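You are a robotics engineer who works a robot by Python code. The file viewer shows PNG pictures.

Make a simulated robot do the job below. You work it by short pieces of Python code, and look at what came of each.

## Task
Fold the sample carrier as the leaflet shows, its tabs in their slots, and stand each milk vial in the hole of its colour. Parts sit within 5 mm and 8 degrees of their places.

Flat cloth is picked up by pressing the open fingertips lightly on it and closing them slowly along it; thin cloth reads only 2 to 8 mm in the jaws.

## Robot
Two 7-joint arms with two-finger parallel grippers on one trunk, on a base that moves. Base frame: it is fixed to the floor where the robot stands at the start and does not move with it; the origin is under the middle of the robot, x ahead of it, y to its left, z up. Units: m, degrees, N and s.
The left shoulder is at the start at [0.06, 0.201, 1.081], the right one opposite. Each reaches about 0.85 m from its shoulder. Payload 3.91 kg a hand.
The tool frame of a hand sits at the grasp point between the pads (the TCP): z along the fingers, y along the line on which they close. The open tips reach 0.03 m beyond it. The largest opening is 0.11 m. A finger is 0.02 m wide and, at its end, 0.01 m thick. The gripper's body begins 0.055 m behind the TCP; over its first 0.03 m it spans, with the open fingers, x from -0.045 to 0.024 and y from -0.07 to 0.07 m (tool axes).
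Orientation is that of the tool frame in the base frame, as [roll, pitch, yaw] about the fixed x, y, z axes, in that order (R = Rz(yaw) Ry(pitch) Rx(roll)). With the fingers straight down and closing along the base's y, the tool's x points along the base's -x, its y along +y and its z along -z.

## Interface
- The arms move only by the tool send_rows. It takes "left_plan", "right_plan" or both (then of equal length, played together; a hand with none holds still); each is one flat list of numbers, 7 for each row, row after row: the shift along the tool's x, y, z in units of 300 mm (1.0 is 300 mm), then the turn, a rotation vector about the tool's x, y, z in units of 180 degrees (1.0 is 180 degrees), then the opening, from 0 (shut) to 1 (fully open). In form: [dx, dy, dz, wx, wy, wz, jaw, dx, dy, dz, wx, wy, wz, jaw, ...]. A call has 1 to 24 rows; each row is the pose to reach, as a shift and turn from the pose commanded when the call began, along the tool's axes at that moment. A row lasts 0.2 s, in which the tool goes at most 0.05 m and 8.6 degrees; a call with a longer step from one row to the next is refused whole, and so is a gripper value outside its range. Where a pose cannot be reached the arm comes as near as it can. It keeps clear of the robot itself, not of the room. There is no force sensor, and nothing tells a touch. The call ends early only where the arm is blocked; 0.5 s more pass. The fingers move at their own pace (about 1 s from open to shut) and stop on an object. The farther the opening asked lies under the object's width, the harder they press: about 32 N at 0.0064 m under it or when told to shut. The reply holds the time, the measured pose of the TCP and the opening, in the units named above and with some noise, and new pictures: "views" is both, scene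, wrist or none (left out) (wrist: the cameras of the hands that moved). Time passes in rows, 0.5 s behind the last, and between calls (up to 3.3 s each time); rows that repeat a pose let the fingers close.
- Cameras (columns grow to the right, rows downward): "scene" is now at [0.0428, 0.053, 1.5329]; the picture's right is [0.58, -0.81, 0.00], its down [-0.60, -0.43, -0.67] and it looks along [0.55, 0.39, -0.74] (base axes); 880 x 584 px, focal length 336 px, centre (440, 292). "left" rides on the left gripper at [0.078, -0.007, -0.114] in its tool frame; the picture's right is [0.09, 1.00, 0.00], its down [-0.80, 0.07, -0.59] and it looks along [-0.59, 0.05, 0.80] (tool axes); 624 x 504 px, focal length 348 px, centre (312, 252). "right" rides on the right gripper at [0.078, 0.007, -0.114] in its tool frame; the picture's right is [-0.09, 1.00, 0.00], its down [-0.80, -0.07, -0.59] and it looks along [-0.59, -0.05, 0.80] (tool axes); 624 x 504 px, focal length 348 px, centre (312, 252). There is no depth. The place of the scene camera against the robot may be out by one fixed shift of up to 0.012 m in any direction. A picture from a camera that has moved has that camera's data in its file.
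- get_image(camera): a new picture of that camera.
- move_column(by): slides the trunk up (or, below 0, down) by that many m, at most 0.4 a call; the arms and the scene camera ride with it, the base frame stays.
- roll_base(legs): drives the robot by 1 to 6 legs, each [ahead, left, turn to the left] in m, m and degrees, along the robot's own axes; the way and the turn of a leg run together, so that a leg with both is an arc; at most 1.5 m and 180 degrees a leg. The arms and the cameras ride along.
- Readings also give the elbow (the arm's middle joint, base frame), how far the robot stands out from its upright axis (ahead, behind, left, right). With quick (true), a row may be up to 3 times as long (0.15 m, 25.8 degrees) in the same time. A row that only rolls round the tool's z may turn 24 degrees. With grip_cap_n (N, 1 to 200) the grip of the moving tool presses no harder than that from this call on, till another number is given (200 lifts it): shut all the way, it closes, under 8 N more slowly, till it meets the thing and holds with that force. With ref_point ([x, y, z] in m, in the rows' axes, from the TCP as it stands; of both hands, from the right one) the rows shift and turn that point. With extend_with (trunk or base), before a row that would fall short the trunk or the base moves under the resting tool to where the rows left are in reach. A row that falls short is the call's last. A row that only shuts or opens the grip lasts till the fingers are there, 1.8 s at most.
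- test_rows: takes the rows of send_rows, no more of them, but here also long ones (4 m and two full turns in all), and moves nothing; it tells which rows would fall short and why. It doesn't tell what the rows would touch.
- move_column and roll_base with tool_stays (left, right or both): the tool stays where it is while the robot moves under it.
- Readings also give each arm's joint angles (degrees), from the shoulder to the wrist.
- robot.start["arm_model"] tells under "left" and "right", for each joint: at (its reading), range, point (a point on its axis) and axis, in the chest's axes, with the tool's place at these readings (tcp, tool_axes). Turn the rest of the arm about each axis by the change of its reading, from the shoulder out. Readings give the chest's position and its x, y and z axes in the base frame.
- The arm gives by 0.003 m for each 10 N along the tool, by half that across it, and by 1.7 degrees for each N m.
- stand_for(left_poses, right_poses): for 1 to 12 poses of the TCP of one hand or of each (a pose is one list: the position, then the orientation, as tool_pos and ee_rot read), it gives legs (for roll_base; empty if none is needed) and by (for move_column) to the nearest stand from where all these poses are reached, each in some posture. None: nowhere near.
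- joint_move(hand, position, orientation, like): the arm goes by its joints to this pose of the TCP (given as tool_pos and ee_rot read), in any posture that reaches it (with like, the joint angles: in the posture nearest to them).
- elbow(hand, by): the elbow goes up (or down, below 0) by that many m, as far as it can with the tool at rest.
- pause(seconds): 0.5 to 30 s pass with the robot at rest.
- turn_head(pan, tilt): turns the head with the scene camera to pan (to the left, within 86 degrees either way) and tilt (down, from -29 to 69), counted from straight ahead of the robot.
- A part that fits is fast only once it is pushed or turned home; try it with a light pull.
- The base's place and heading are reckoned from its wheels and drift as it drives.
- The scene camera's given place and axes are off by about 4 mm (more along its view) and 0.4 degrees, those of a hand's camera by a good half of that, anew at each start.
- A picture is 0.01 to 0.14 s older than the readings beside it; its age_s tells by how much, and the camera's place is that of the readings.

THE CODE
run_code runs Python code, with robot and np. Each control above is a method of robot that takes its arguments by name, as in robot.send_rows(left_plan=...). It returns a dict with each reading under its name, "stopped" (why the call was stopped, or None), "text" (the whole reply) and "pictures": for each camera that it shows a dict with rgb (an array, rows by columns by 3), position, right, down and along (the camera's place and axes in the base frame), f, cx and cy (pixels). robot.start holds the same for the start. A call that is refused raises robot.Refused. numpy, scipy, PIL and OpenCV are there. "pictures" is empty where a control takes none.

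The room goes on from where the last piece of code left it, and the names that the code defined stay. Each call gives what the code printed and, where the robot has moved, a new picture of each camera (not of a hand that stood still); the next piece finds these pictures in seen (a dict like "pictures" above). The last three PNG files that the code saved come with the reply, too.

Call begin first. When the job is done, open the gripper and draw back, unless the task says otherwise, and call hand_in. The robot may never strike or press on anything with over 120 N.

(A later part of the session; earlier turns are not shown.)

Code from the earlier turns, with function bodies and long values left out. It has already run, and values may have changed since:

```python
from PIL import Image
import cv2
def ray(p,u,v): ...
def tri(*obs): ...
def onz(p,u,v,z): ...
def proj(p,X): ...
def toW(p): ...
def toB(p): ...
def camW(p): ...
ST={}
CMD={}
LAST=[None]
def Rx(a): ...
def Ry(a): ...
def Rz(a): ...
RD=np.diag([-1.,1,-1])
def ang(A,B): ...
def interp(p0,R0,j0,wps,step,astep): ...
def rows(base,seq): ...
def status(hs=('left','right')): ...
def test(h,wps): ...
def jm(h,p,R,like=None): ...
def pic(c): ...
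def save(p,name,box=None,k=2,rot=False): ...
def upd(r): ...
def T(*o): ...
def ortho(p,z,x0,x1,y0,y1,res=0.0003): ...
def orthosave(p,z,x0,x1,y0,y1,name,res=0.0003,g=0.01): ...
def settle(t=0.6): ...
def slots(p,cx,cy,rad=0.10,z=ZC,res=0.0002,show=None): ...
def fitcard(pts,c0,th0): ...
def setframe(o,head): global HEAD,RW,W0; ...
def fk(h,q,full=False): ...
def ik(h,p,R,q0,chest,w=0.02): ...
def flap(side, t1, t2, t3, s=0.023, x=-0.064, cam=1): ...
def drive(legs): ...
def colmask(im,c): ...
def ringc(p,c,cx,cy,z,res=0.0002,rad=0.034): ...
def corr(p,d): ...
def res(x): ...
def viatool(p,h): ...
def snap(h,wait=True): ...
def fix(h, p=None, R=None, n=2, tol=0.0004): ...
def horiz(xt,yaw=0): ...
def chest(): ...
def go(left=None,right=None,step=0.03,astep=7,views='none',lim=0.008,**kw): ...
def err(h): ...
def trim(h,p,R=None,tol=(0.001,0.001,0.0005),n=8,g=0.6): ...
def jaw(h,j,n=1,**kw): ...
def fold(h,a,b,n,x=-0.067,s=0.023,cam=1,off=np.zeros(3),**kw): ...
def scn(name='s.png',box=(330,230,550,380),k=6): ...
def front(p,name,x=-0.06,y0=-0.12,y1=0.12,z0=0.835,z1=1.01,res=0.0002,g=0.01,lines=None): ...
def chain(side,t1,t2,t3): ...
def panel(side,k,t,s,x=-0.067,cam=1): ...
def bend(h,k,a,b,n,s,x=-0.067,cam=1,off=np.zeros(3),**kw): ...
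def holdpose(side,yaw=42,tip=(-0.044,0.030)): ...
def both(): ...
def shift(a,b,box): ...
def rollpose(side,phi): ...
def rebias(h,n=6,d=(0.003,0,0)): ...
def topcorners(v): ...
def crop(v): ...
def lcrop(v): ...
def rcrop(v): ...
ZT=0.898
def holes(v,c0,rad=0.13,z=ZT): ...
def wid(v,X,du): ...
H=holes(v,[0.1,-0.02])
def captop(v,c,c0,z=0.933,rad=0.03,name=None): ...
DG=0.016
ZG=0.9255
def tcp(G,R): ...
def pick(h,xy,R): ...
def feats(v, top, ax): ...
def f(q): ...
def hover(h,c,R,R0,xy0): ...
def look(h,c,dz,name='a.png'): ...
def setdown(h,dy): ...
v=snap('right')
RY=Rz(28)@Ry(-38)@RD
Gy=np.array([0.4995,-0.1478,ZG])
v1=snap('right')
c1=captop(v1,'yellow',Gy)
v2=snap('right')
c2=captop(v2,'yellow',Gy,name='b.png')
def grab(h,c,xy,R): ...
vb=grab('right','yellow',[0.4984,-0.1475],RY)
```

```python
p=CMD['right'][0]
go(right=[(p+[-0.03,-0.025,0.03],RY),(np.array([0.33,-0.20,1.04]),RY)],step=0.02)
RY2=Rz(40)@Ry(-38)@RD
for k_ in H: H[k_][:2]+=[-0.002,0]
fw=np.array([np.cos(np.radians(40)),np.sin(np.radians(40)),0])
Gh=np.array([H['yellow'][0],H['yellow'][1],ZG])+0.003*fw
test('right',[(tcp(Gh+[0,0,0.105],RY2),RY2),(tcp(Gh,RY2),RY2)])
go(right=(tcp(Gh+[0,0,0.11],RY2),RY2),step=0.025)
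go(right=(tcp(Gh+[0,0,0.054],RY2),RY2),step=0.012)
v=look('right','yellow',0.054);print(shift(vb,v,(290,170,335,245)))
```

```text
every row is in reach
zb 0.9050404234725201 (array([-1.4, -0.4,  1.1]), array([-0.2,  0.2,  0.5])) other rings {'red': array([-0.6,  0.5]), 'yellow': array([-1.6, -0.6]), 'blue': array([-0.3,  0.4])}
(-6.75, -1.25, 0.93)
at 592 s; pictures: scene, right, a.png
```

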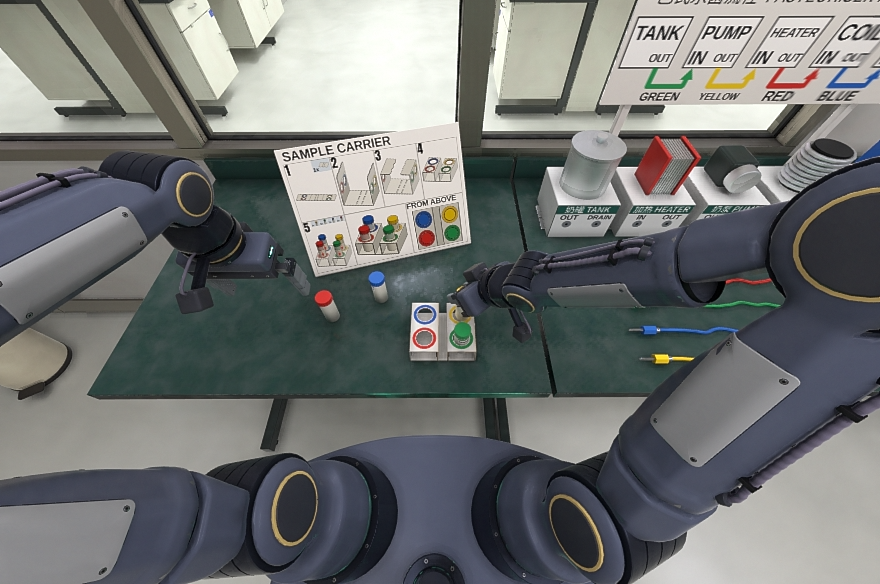

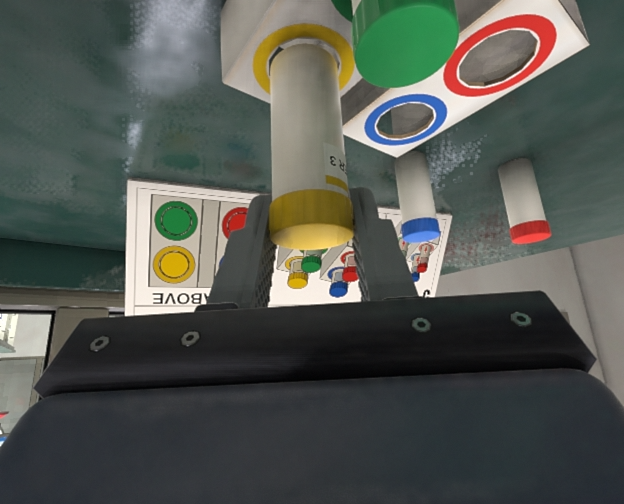

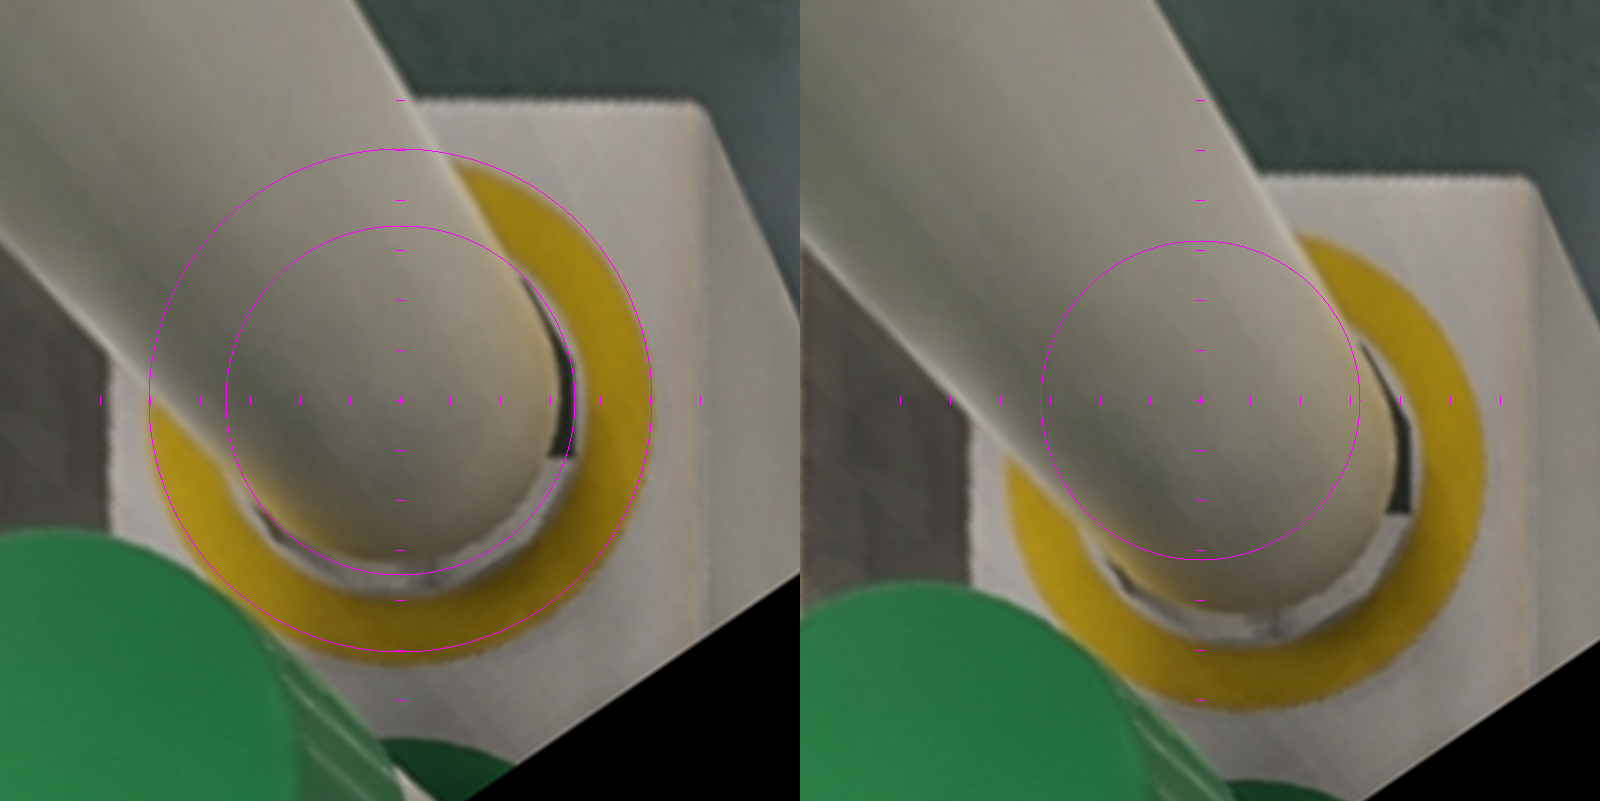

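```python
RS=Rz(-75)@Ry(-45)@RD
pS=np.array([0.095,0.075,1.0])
test('left',[([0.06,0.2,1.06],Rz(-40)@Ry(-30)@RD),(pS,RS)])
go(left=[([0.06,0.2,1.06],Rz(-40)@Ry(-30)@RD),(pS,RS)]);vl=snap('left')
vr=snap('right')
def side(p,name,y,x0,x1,z0,z1,res=0.00012):
    zs=np.arange(z1,z0,-res);xs=np.arange(x1,x0,-res);Zz,X=np.meshgrid(zs,xs,indexing='ij')
    uv=proj(p,np.stack([X.ravel(),np.full(X.size,y),Zz.ravel()],1)).reshape(*X.shape,2).astype(np.float32)
    im=cv2.remap(p['rgb'],uv[...,0]-0.5,uv[...,1]-0.5,cv2.INTER_CUBIC).copy()
    for z in np.arange(np.ceil(z0/.01)*.01,z1,.01):
        i=int(round((z1-z)/res));cv2.line(im,(0,i),(12,i),(255,255,0),1);cv2.putText(im,'%.0f'%(z*1000),(14,i+4),0,0.4,(255,255,0),1)
    for x in np.arange(np.ceil(x0/.01)*.01,x1,.01):
        j=int(round((x1-x)/res));cv2.line(im,(j,0),(j,12),(255,255,0),1);cv2.putText(im,'%.0f'%(x*1000),(j-12,24),0,0.4,(255,255,0),1)
    Image.fromarray(im).save(name)
side(vl,'a.png',-0.053,0.04,0.18,0.87,1.0)
orthosave(vl,ZT,0.04,0.18,-0.10,0.06,'b.png',res=0.00015)
```

```text
every row is in reach
at 596 s; pictures: scene, left, a.png, b.png
```

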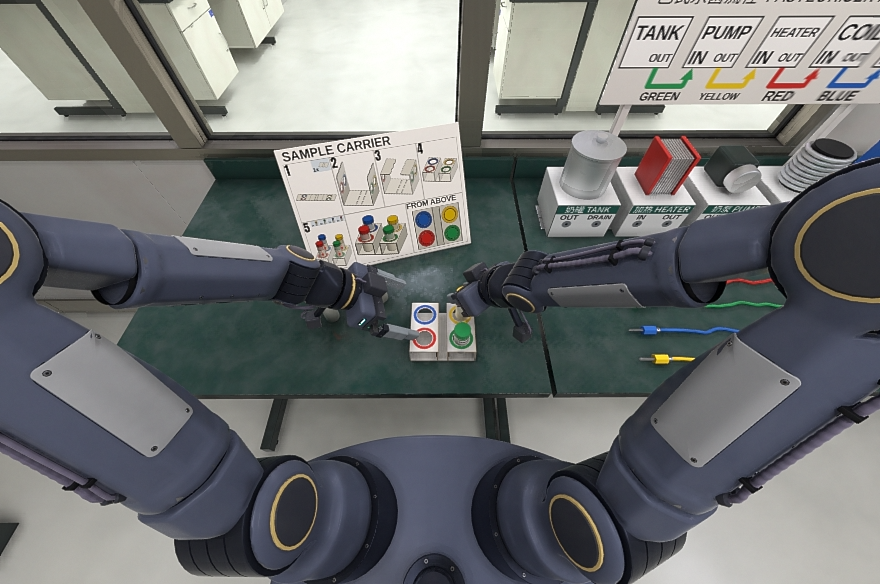

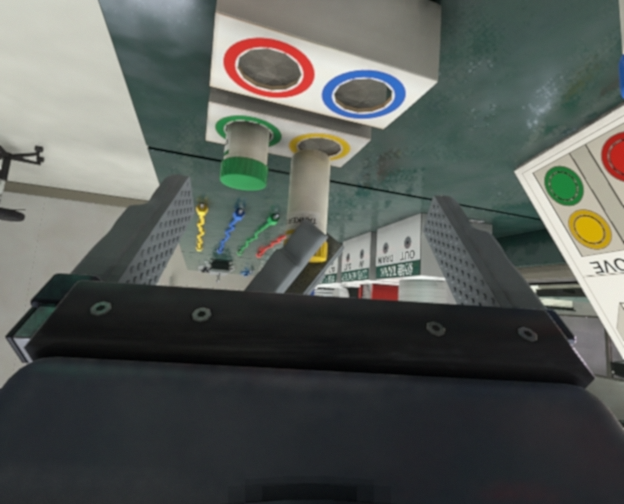

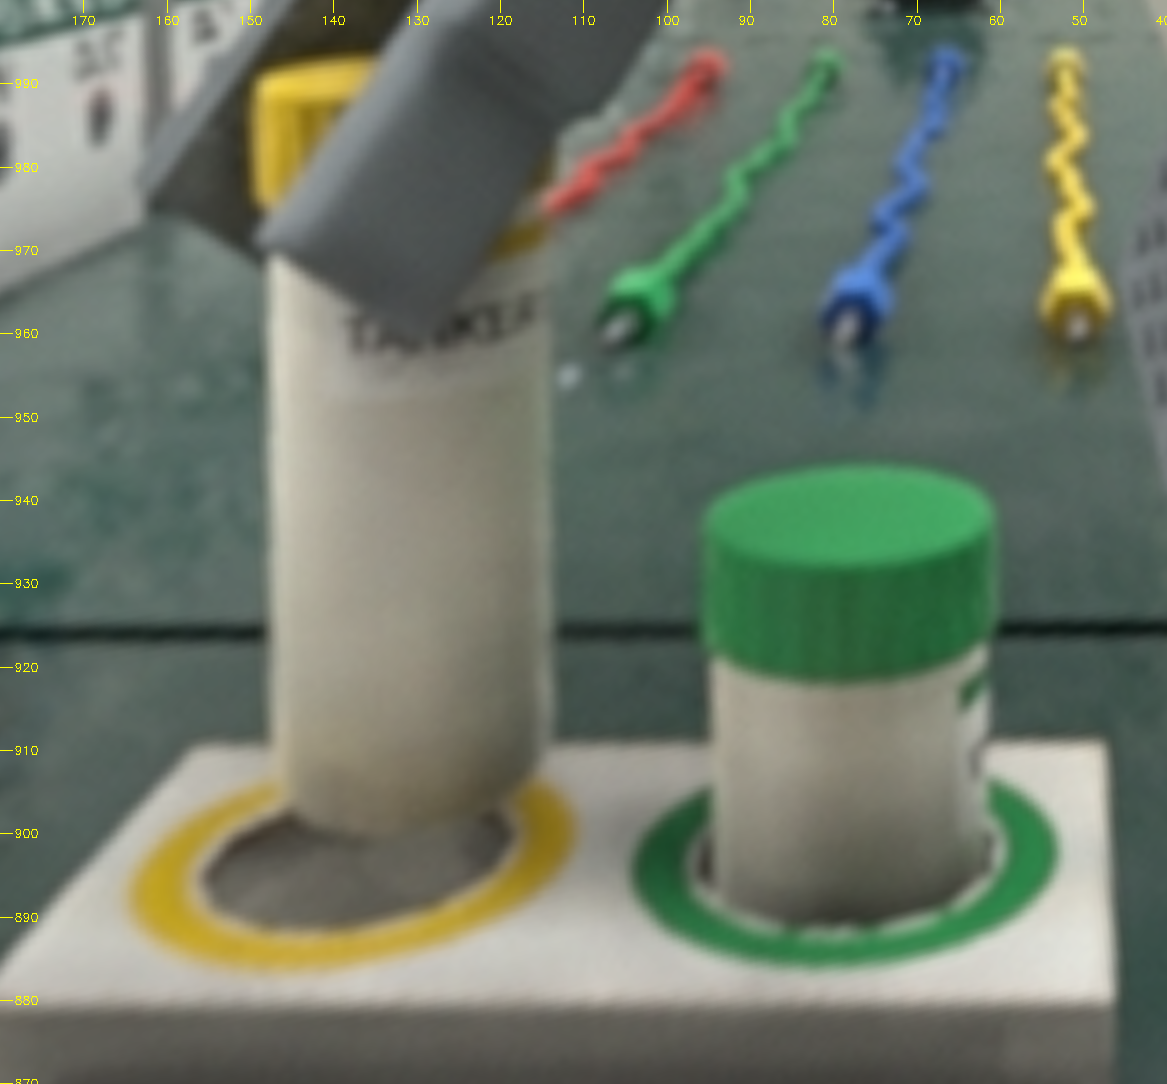

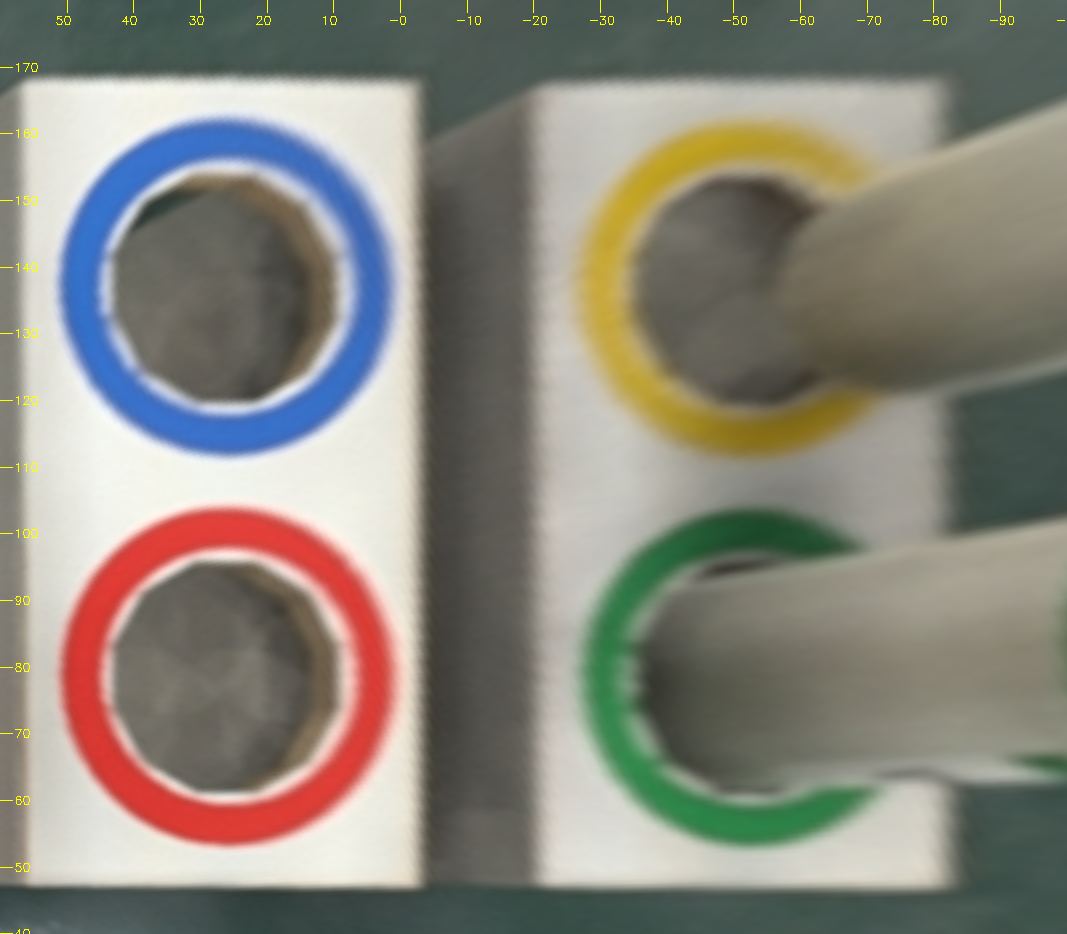

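```python
go(right=(CMD['right'][0]+[0.005,0.0042,0],None),step=0.003)
go(right=(CMD['right'][0]+[0,0,-0.006],None),step=0.002)
vl=snap('left');side(vl,'b.png',-0.053,0.04,0.18,0.87,0.96)
ZG0=ZG;ZG=ZG0-0.002
v=look('right','yellow',0.05);ZG=ZG0
```

```text
zb 0.9007404234725201 (array([-0.9, -1.5,  0.8]), array([-0.2,  0.2,  0.5])) other rings {'red': array([-0.3,  1.2]), 'blue': array([0.2, 0.9])}
at 599 s; pictures: scene, right, b.png, a.png
```

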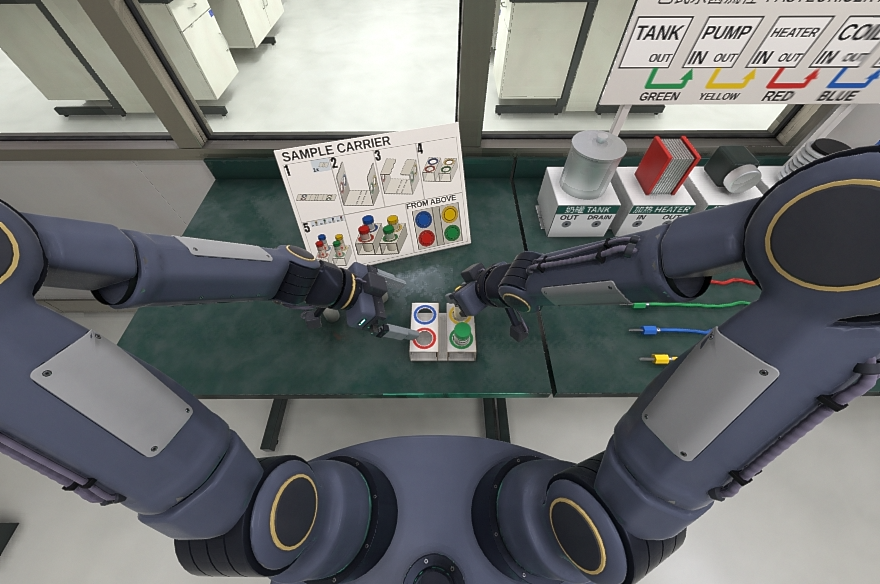

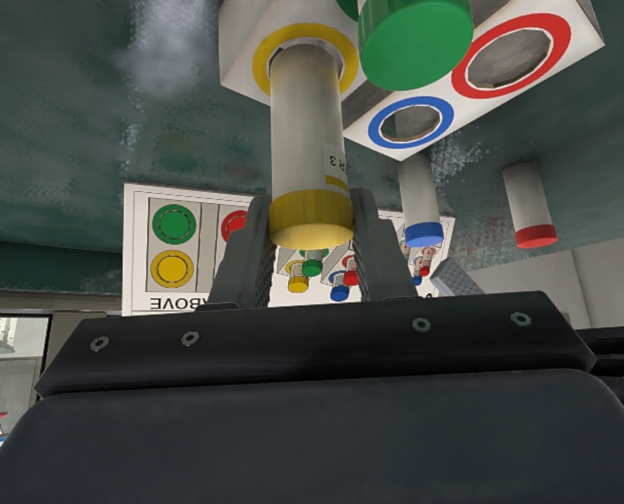

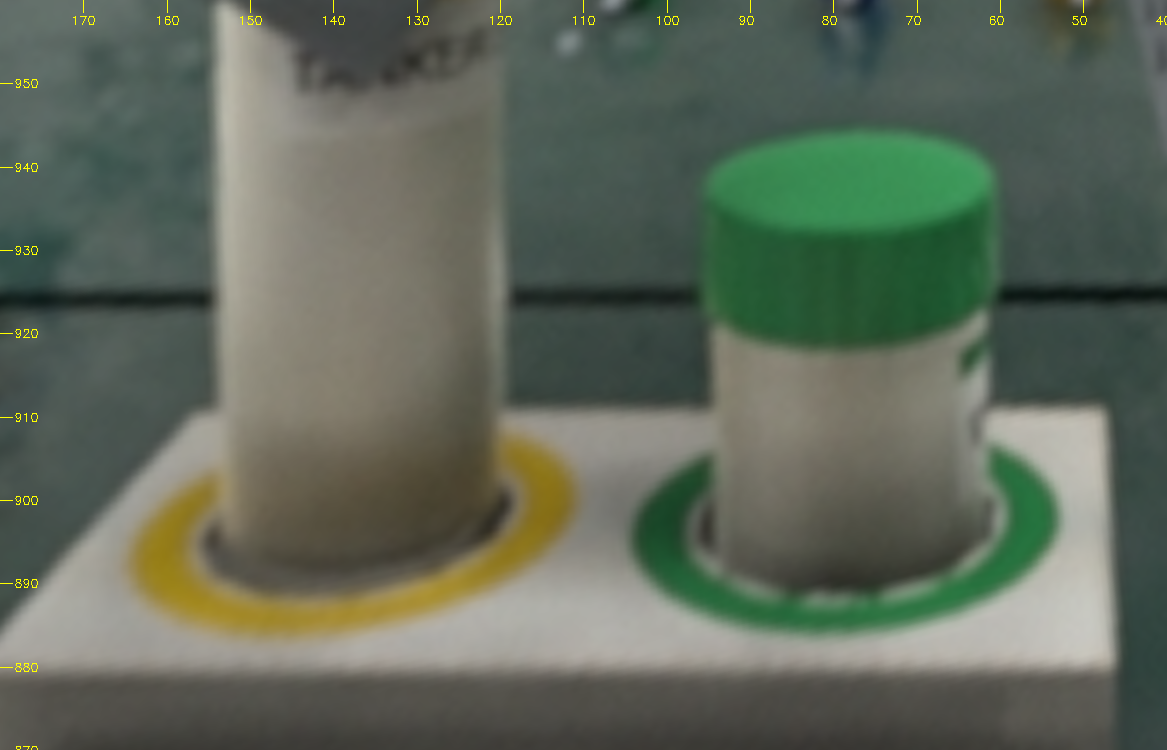

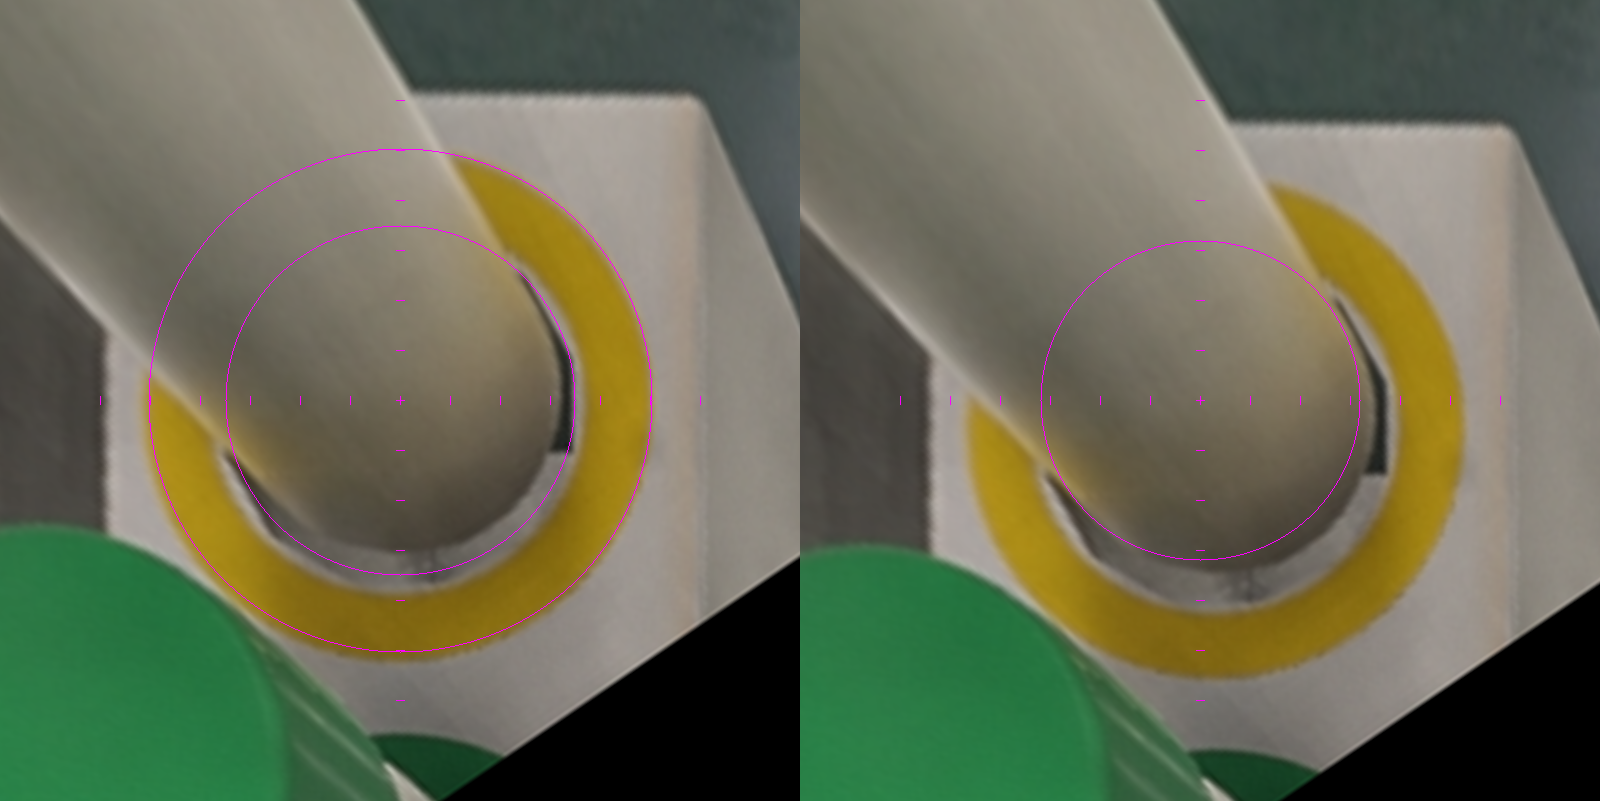

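```python
go(right=(CMD['right'][0]+[0.0004,0.0009,0],None));go(right=(CMD['right'][0]+[0,0,-0.008],None),step=0.002)
vl1=snap('left');print('ring shift',shift(vl,vl1,(288,130,352,147)),'red',shift(vl,vl1,(220,35,315,100)))
p,R=CMD['right'];zf=ZG+0.003-DG*R[2,2]
go(right=([p[0],p[1]-0.0008,zf+0.003],R),step=0.005);vp=snap('left')
for i in range(6):
    go(right=(CMD['right'][0]+[0,0,-0.001],None));v=snap('left');print(round((CMD['right'][0][2]-zf)*1e3,1),err('right')[0],shift(vp,v,(305,145,340,200)))
    if err('right')[0][2]>2.6: break
side(v,'b.png',-0.053,0.04,0.18,0.87,0.96)
```

```text
ring shift (0.25, -0.25, 0.98) red (0.0, 0.0, 1.0)
2.0 [ 0.4 -0.8  0.2] (0.25, -1.5, 0.99)
1.0 [-0.5 -1.3 -0.6] (0.5, -3.25, 0.98)
0.0 [-0.2 -1.8 -0.2] (0.25, -3.5, 0.98)
-1.0 [-0.3 -1.7  0.8] (0.5, -3.75, 0.97)
-2.0 [-0.6 -1.9  1.8] (-0.25, -3.5, 0.98)
-3.0 [-0.5 -1.6  2.8] (0.25, -3.75, 0.98)
at 609 s; pictures: scene, right, b.png
```

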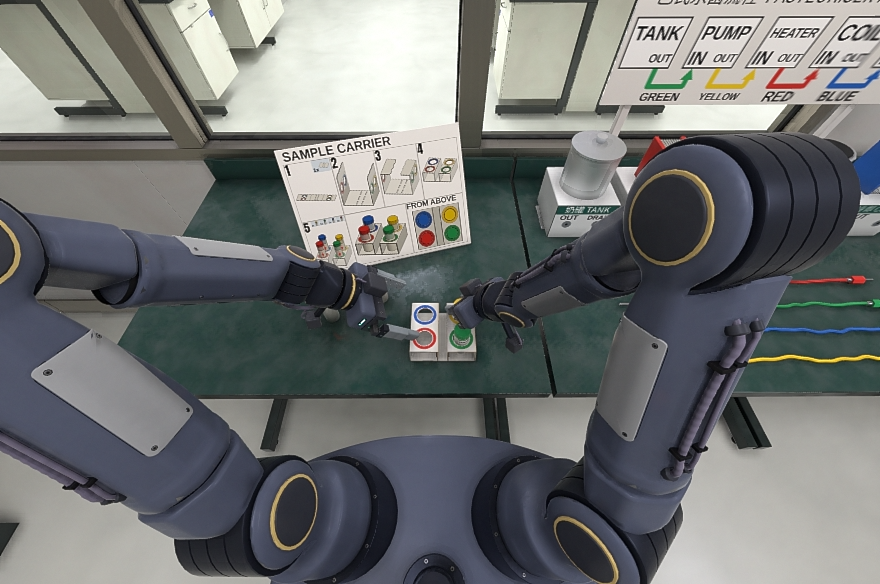

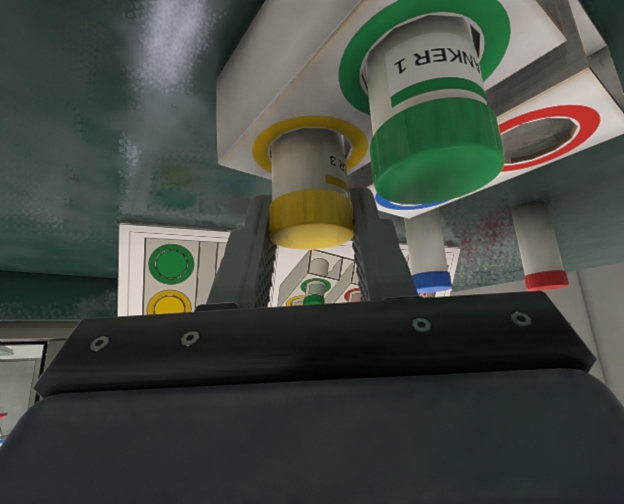

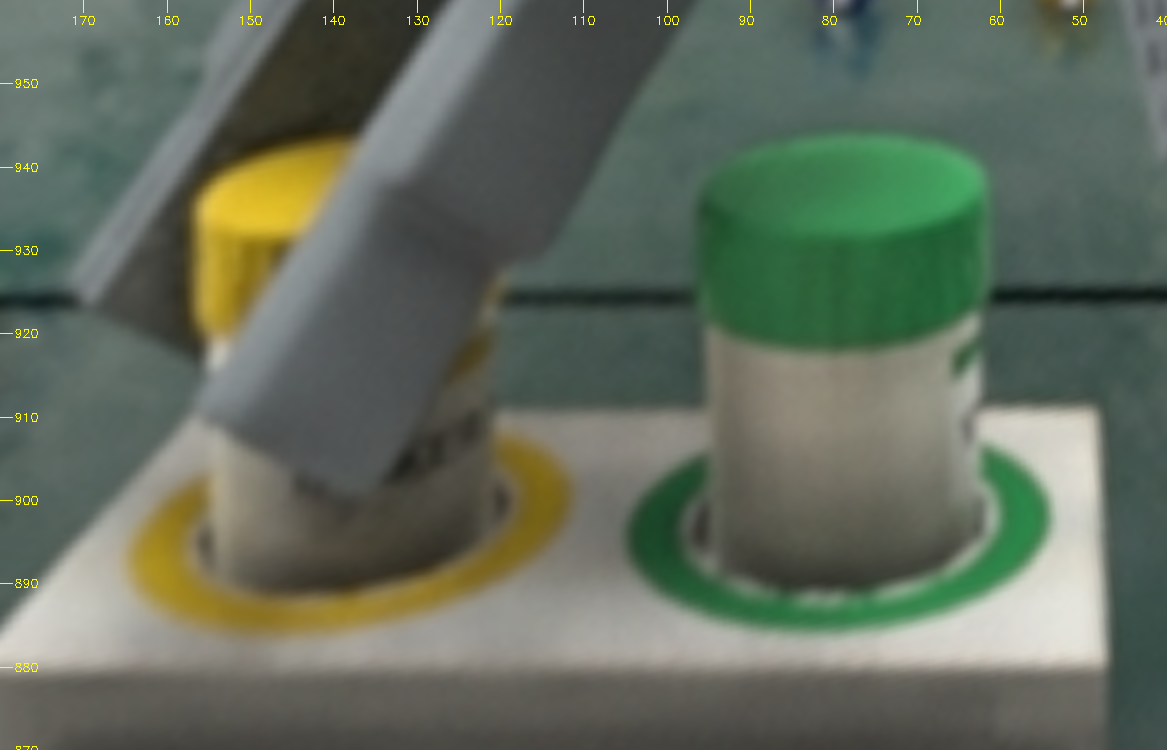

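```python
go(right=(CMD['right'][0]+[0,0,0.0028],None));jaw('right',0.44)
go(right=(CMD['right'][0]+[0,0,0.08],None),step=0.012)
go(right=([0.10,-0.2,1.05],Rz(40)@Ry(-30)@RD,1.0))
RB=Rz(-25)@Ry(-12)@RD
go(left=[([0.10,0.12,1.04],Rz(-50)@Ry(-30)@RD),([0.15,0.19,1.02],Rz(-10)@Ry(-5)@RD)]);v=snap('left')
b0=np.array([0.21,0.143]);r0=np.array([0.153,0.253])
cb=captop(v,'blue',b0,rad=0.04,name='a.png');cr=captop(v,'red',r0,rad=0.04,name='b.png');print(cb,cr);status()
sc=pic('scene');print('leaflet bottom',onz(sc,315,276,0.85),onz(sc,470,243,0.85))
```

```text
[0.2135 0.136  0.0181] [0.1592 0.2472 0.0179]
left p [0.1509 0.1896 1.0195] z [ 0.084 -0.013 -0.996] y [0.171 0.985 0.002] open 0.11 q [-35.9, 24.9, -34.3, 105.4, -7.7, 50.3, -1.4] elb [-0.123  0.228  1.404]
right p [ 0.1011 -0.2005  1.05  ] z [ 0.384  0.32  -0.866] y [-0.641  0.767 -0.002] open 0.1097 q [49.5, 1.0, 46.8, 125.0, 1.2, 31.6, -47.9] elb [-0.23  -0.321  1.403]
leaflet bottom [0.2789 0.3206 0.85  ] [ 0.3933 -0.0801  0.85  ]
at 617 s; pictures: scene, right, left, a.png, b.png
```

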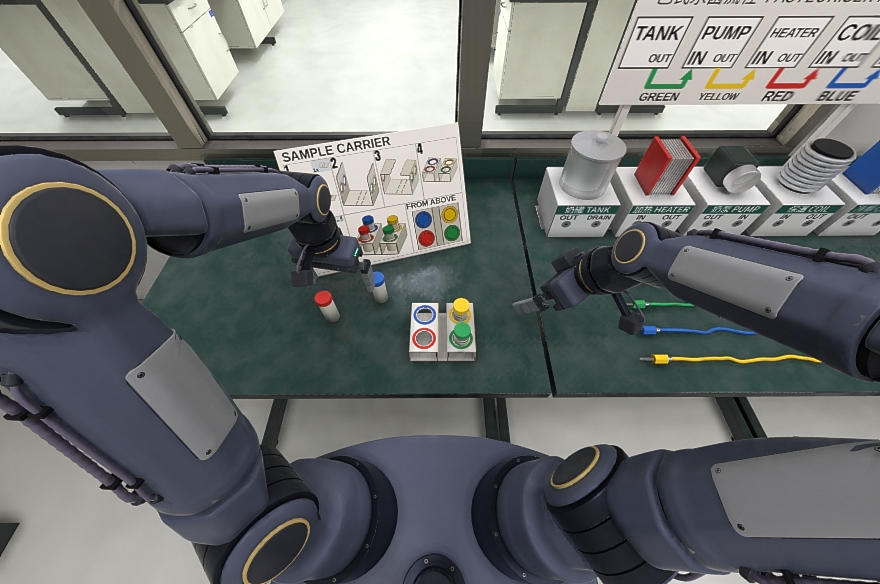

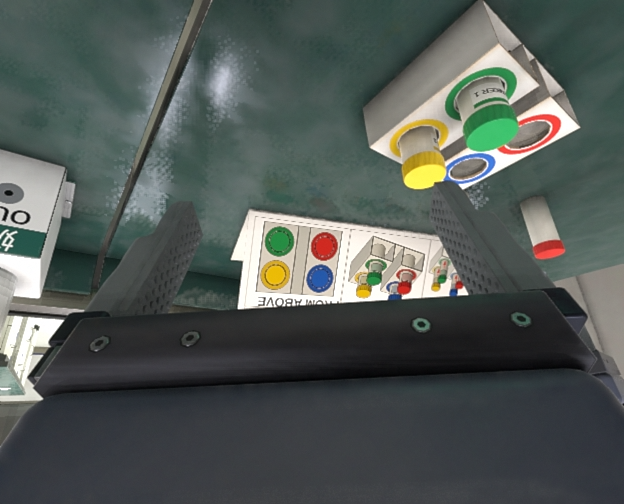

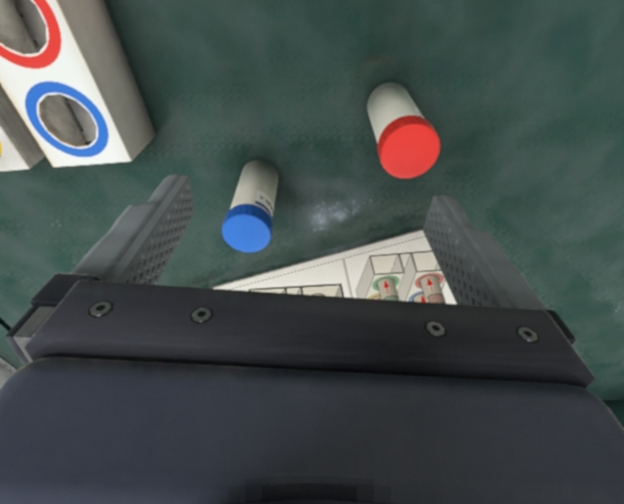

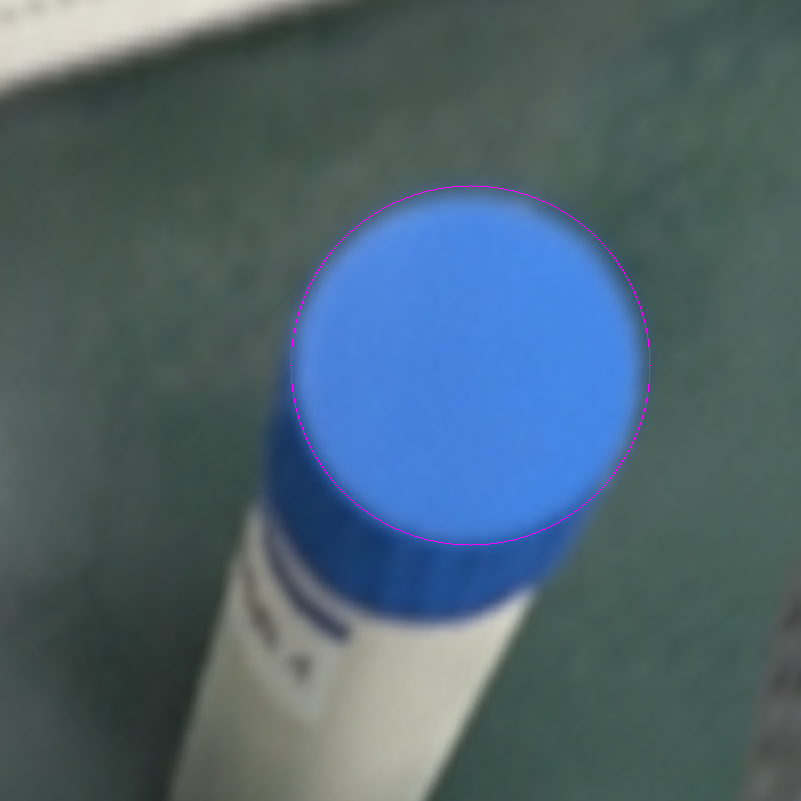

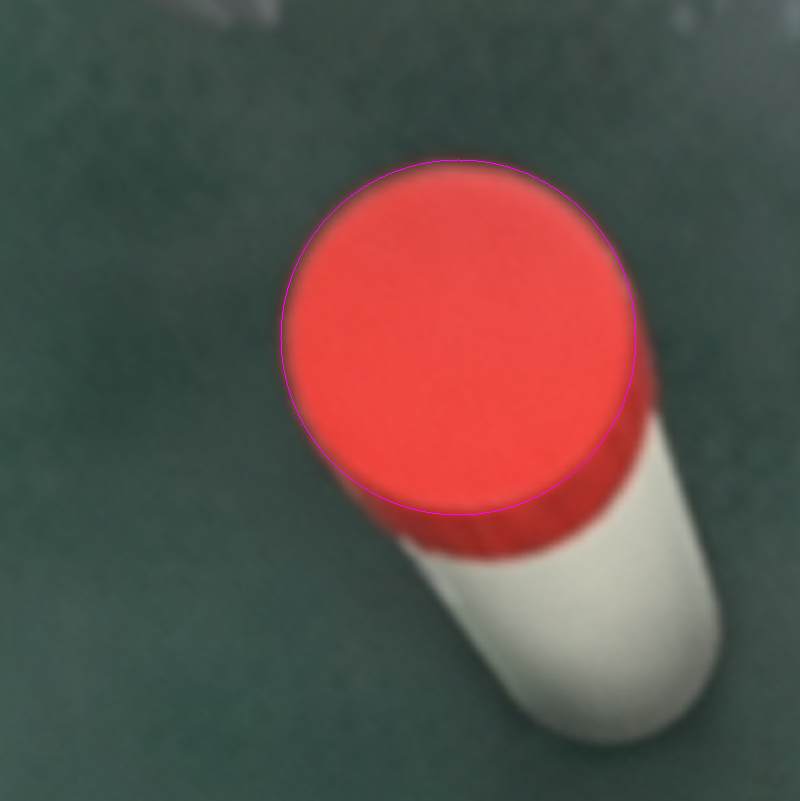

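```python
RB=Rz(-10)@Ry(-12)@RD
Gb=np.array([cb[0],cb[1],ZG])
go(left=(tcp(Gb+[0,0,0.05],RB),RB,0.55));rebias('left',8,d=(0,0,0.003))
vb=grab('left','blue',cb[:2],RB)
H['blue'][:2]=[0.1375,0.026];H['red'][:2]=[0.079,0.0257]
RS=Rz(80)@Ry(-45)@RD;pS=np.array([0.10,-0.135,1.0])
go(right=(pS,RS))
hover('left','blue',RB,RB,cb[:2])
v=look('left','blue',0.054);vs=snap('right');side(vs,'c.png',0.026,0.04,0.18,0.87,1.0)
```

```text
bias left [ 0.3 -1.5  0.1] [0.7 0.4 0.7] [ 0.06 -0.07  0.14]
cap off: across 2.4 along 0.7 r 17.3
cap off: across -0.3 along 1.1 r 17.4
opening 0.0324
0.003 0.0324 (0.0, 0.0, 1.0)
0.012 0.0324 (0.0, 0.0, 1.0)
zb 0.9043438562383715 (array([-0.9, -0.6,  0.3]), array([ 0. ,  0.1, -0.2])) other rings {'blue': array([-1.7,  0.8])}
at 640 s; pictures: scene, right, left, b.png, a.png, c.png
```

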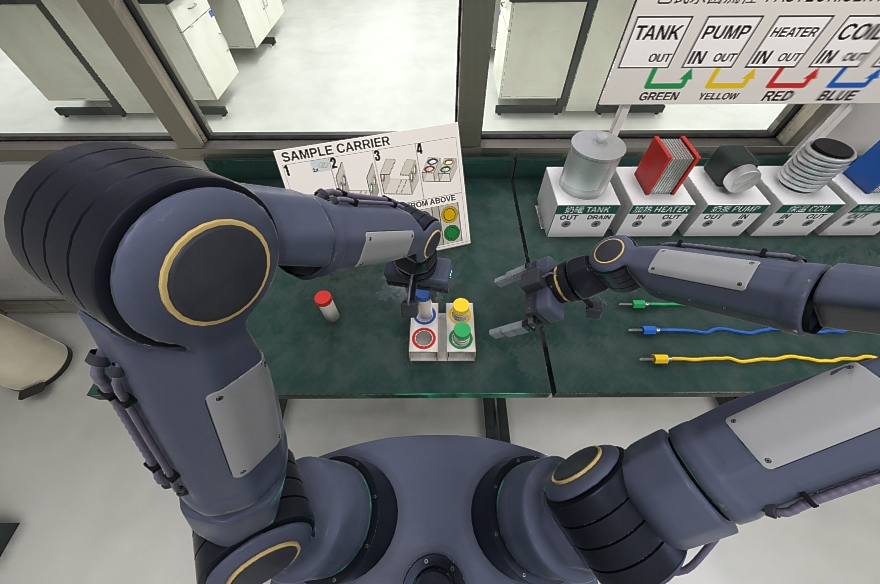

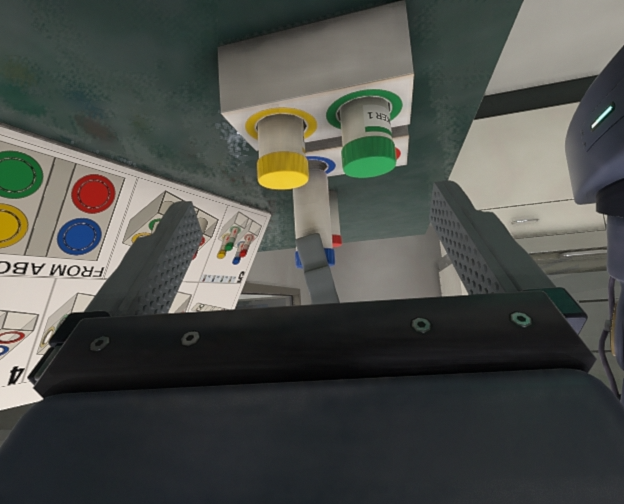

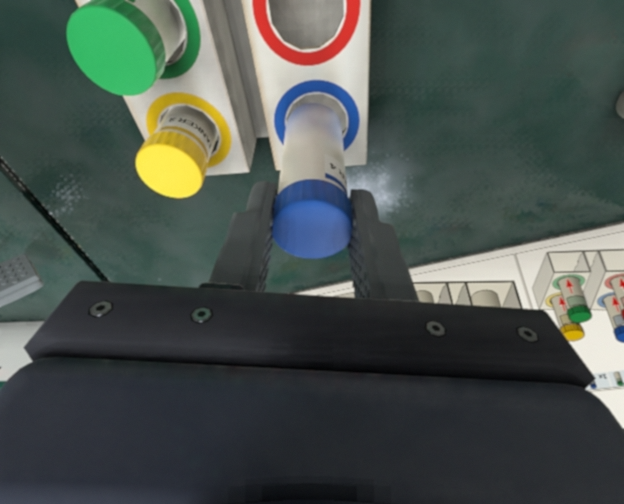

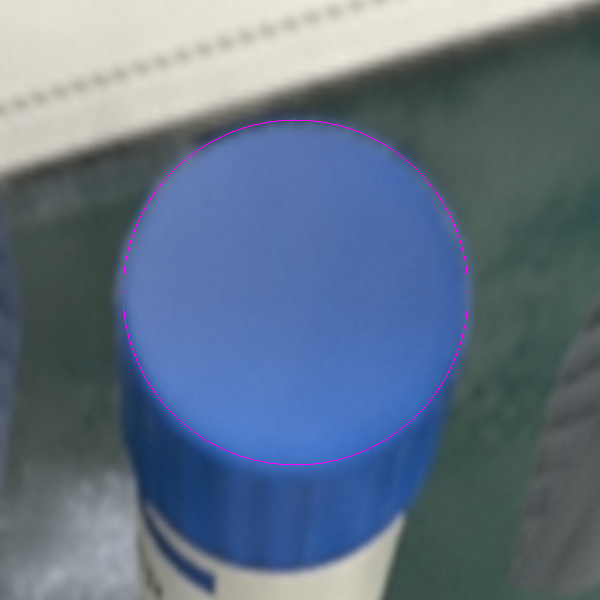

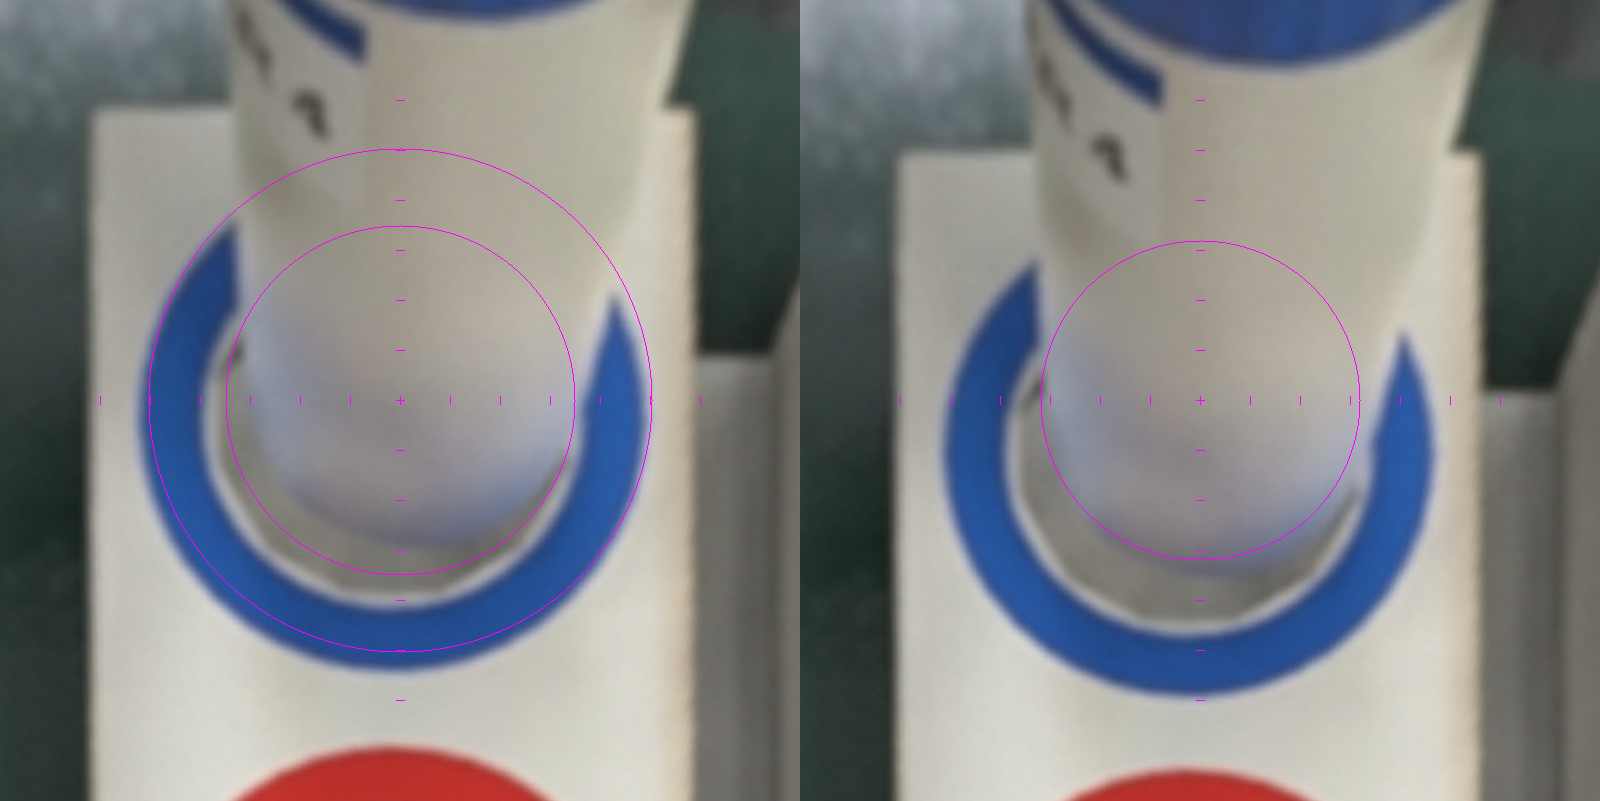

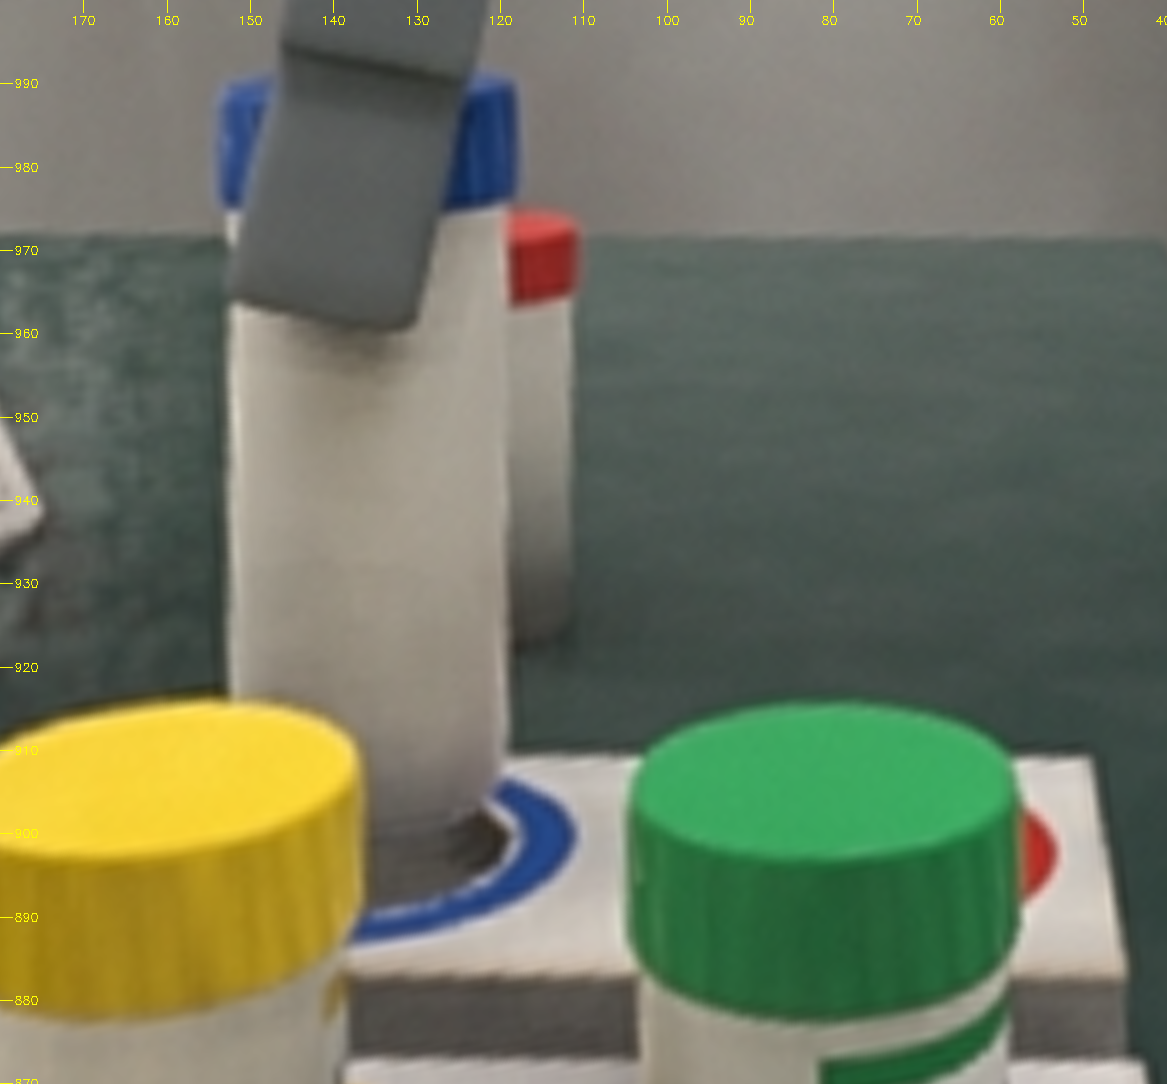

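```python
go(left=(CMD['left'][0]+[0.0003,0.0018,0],None));go(left=(CMD['left'][0]+[0,0,-0.004],None),step=0.002)
v=look('left','blue',0.05);vs=snap('right');side(vs,'c.png',0.026,0.09,0.18,0.88,0.93)
```

```text
zb 0.8991438562383715 (array([-0.2, -0.4, -0.9]), array([ 0. ,  0.1, -0.2])) other rings {'green': array([  8.8, -21.3]), 'blue': array([-1.7,  0.8])}
at 642 s; pictures: scene, left, a.png, c.png
```

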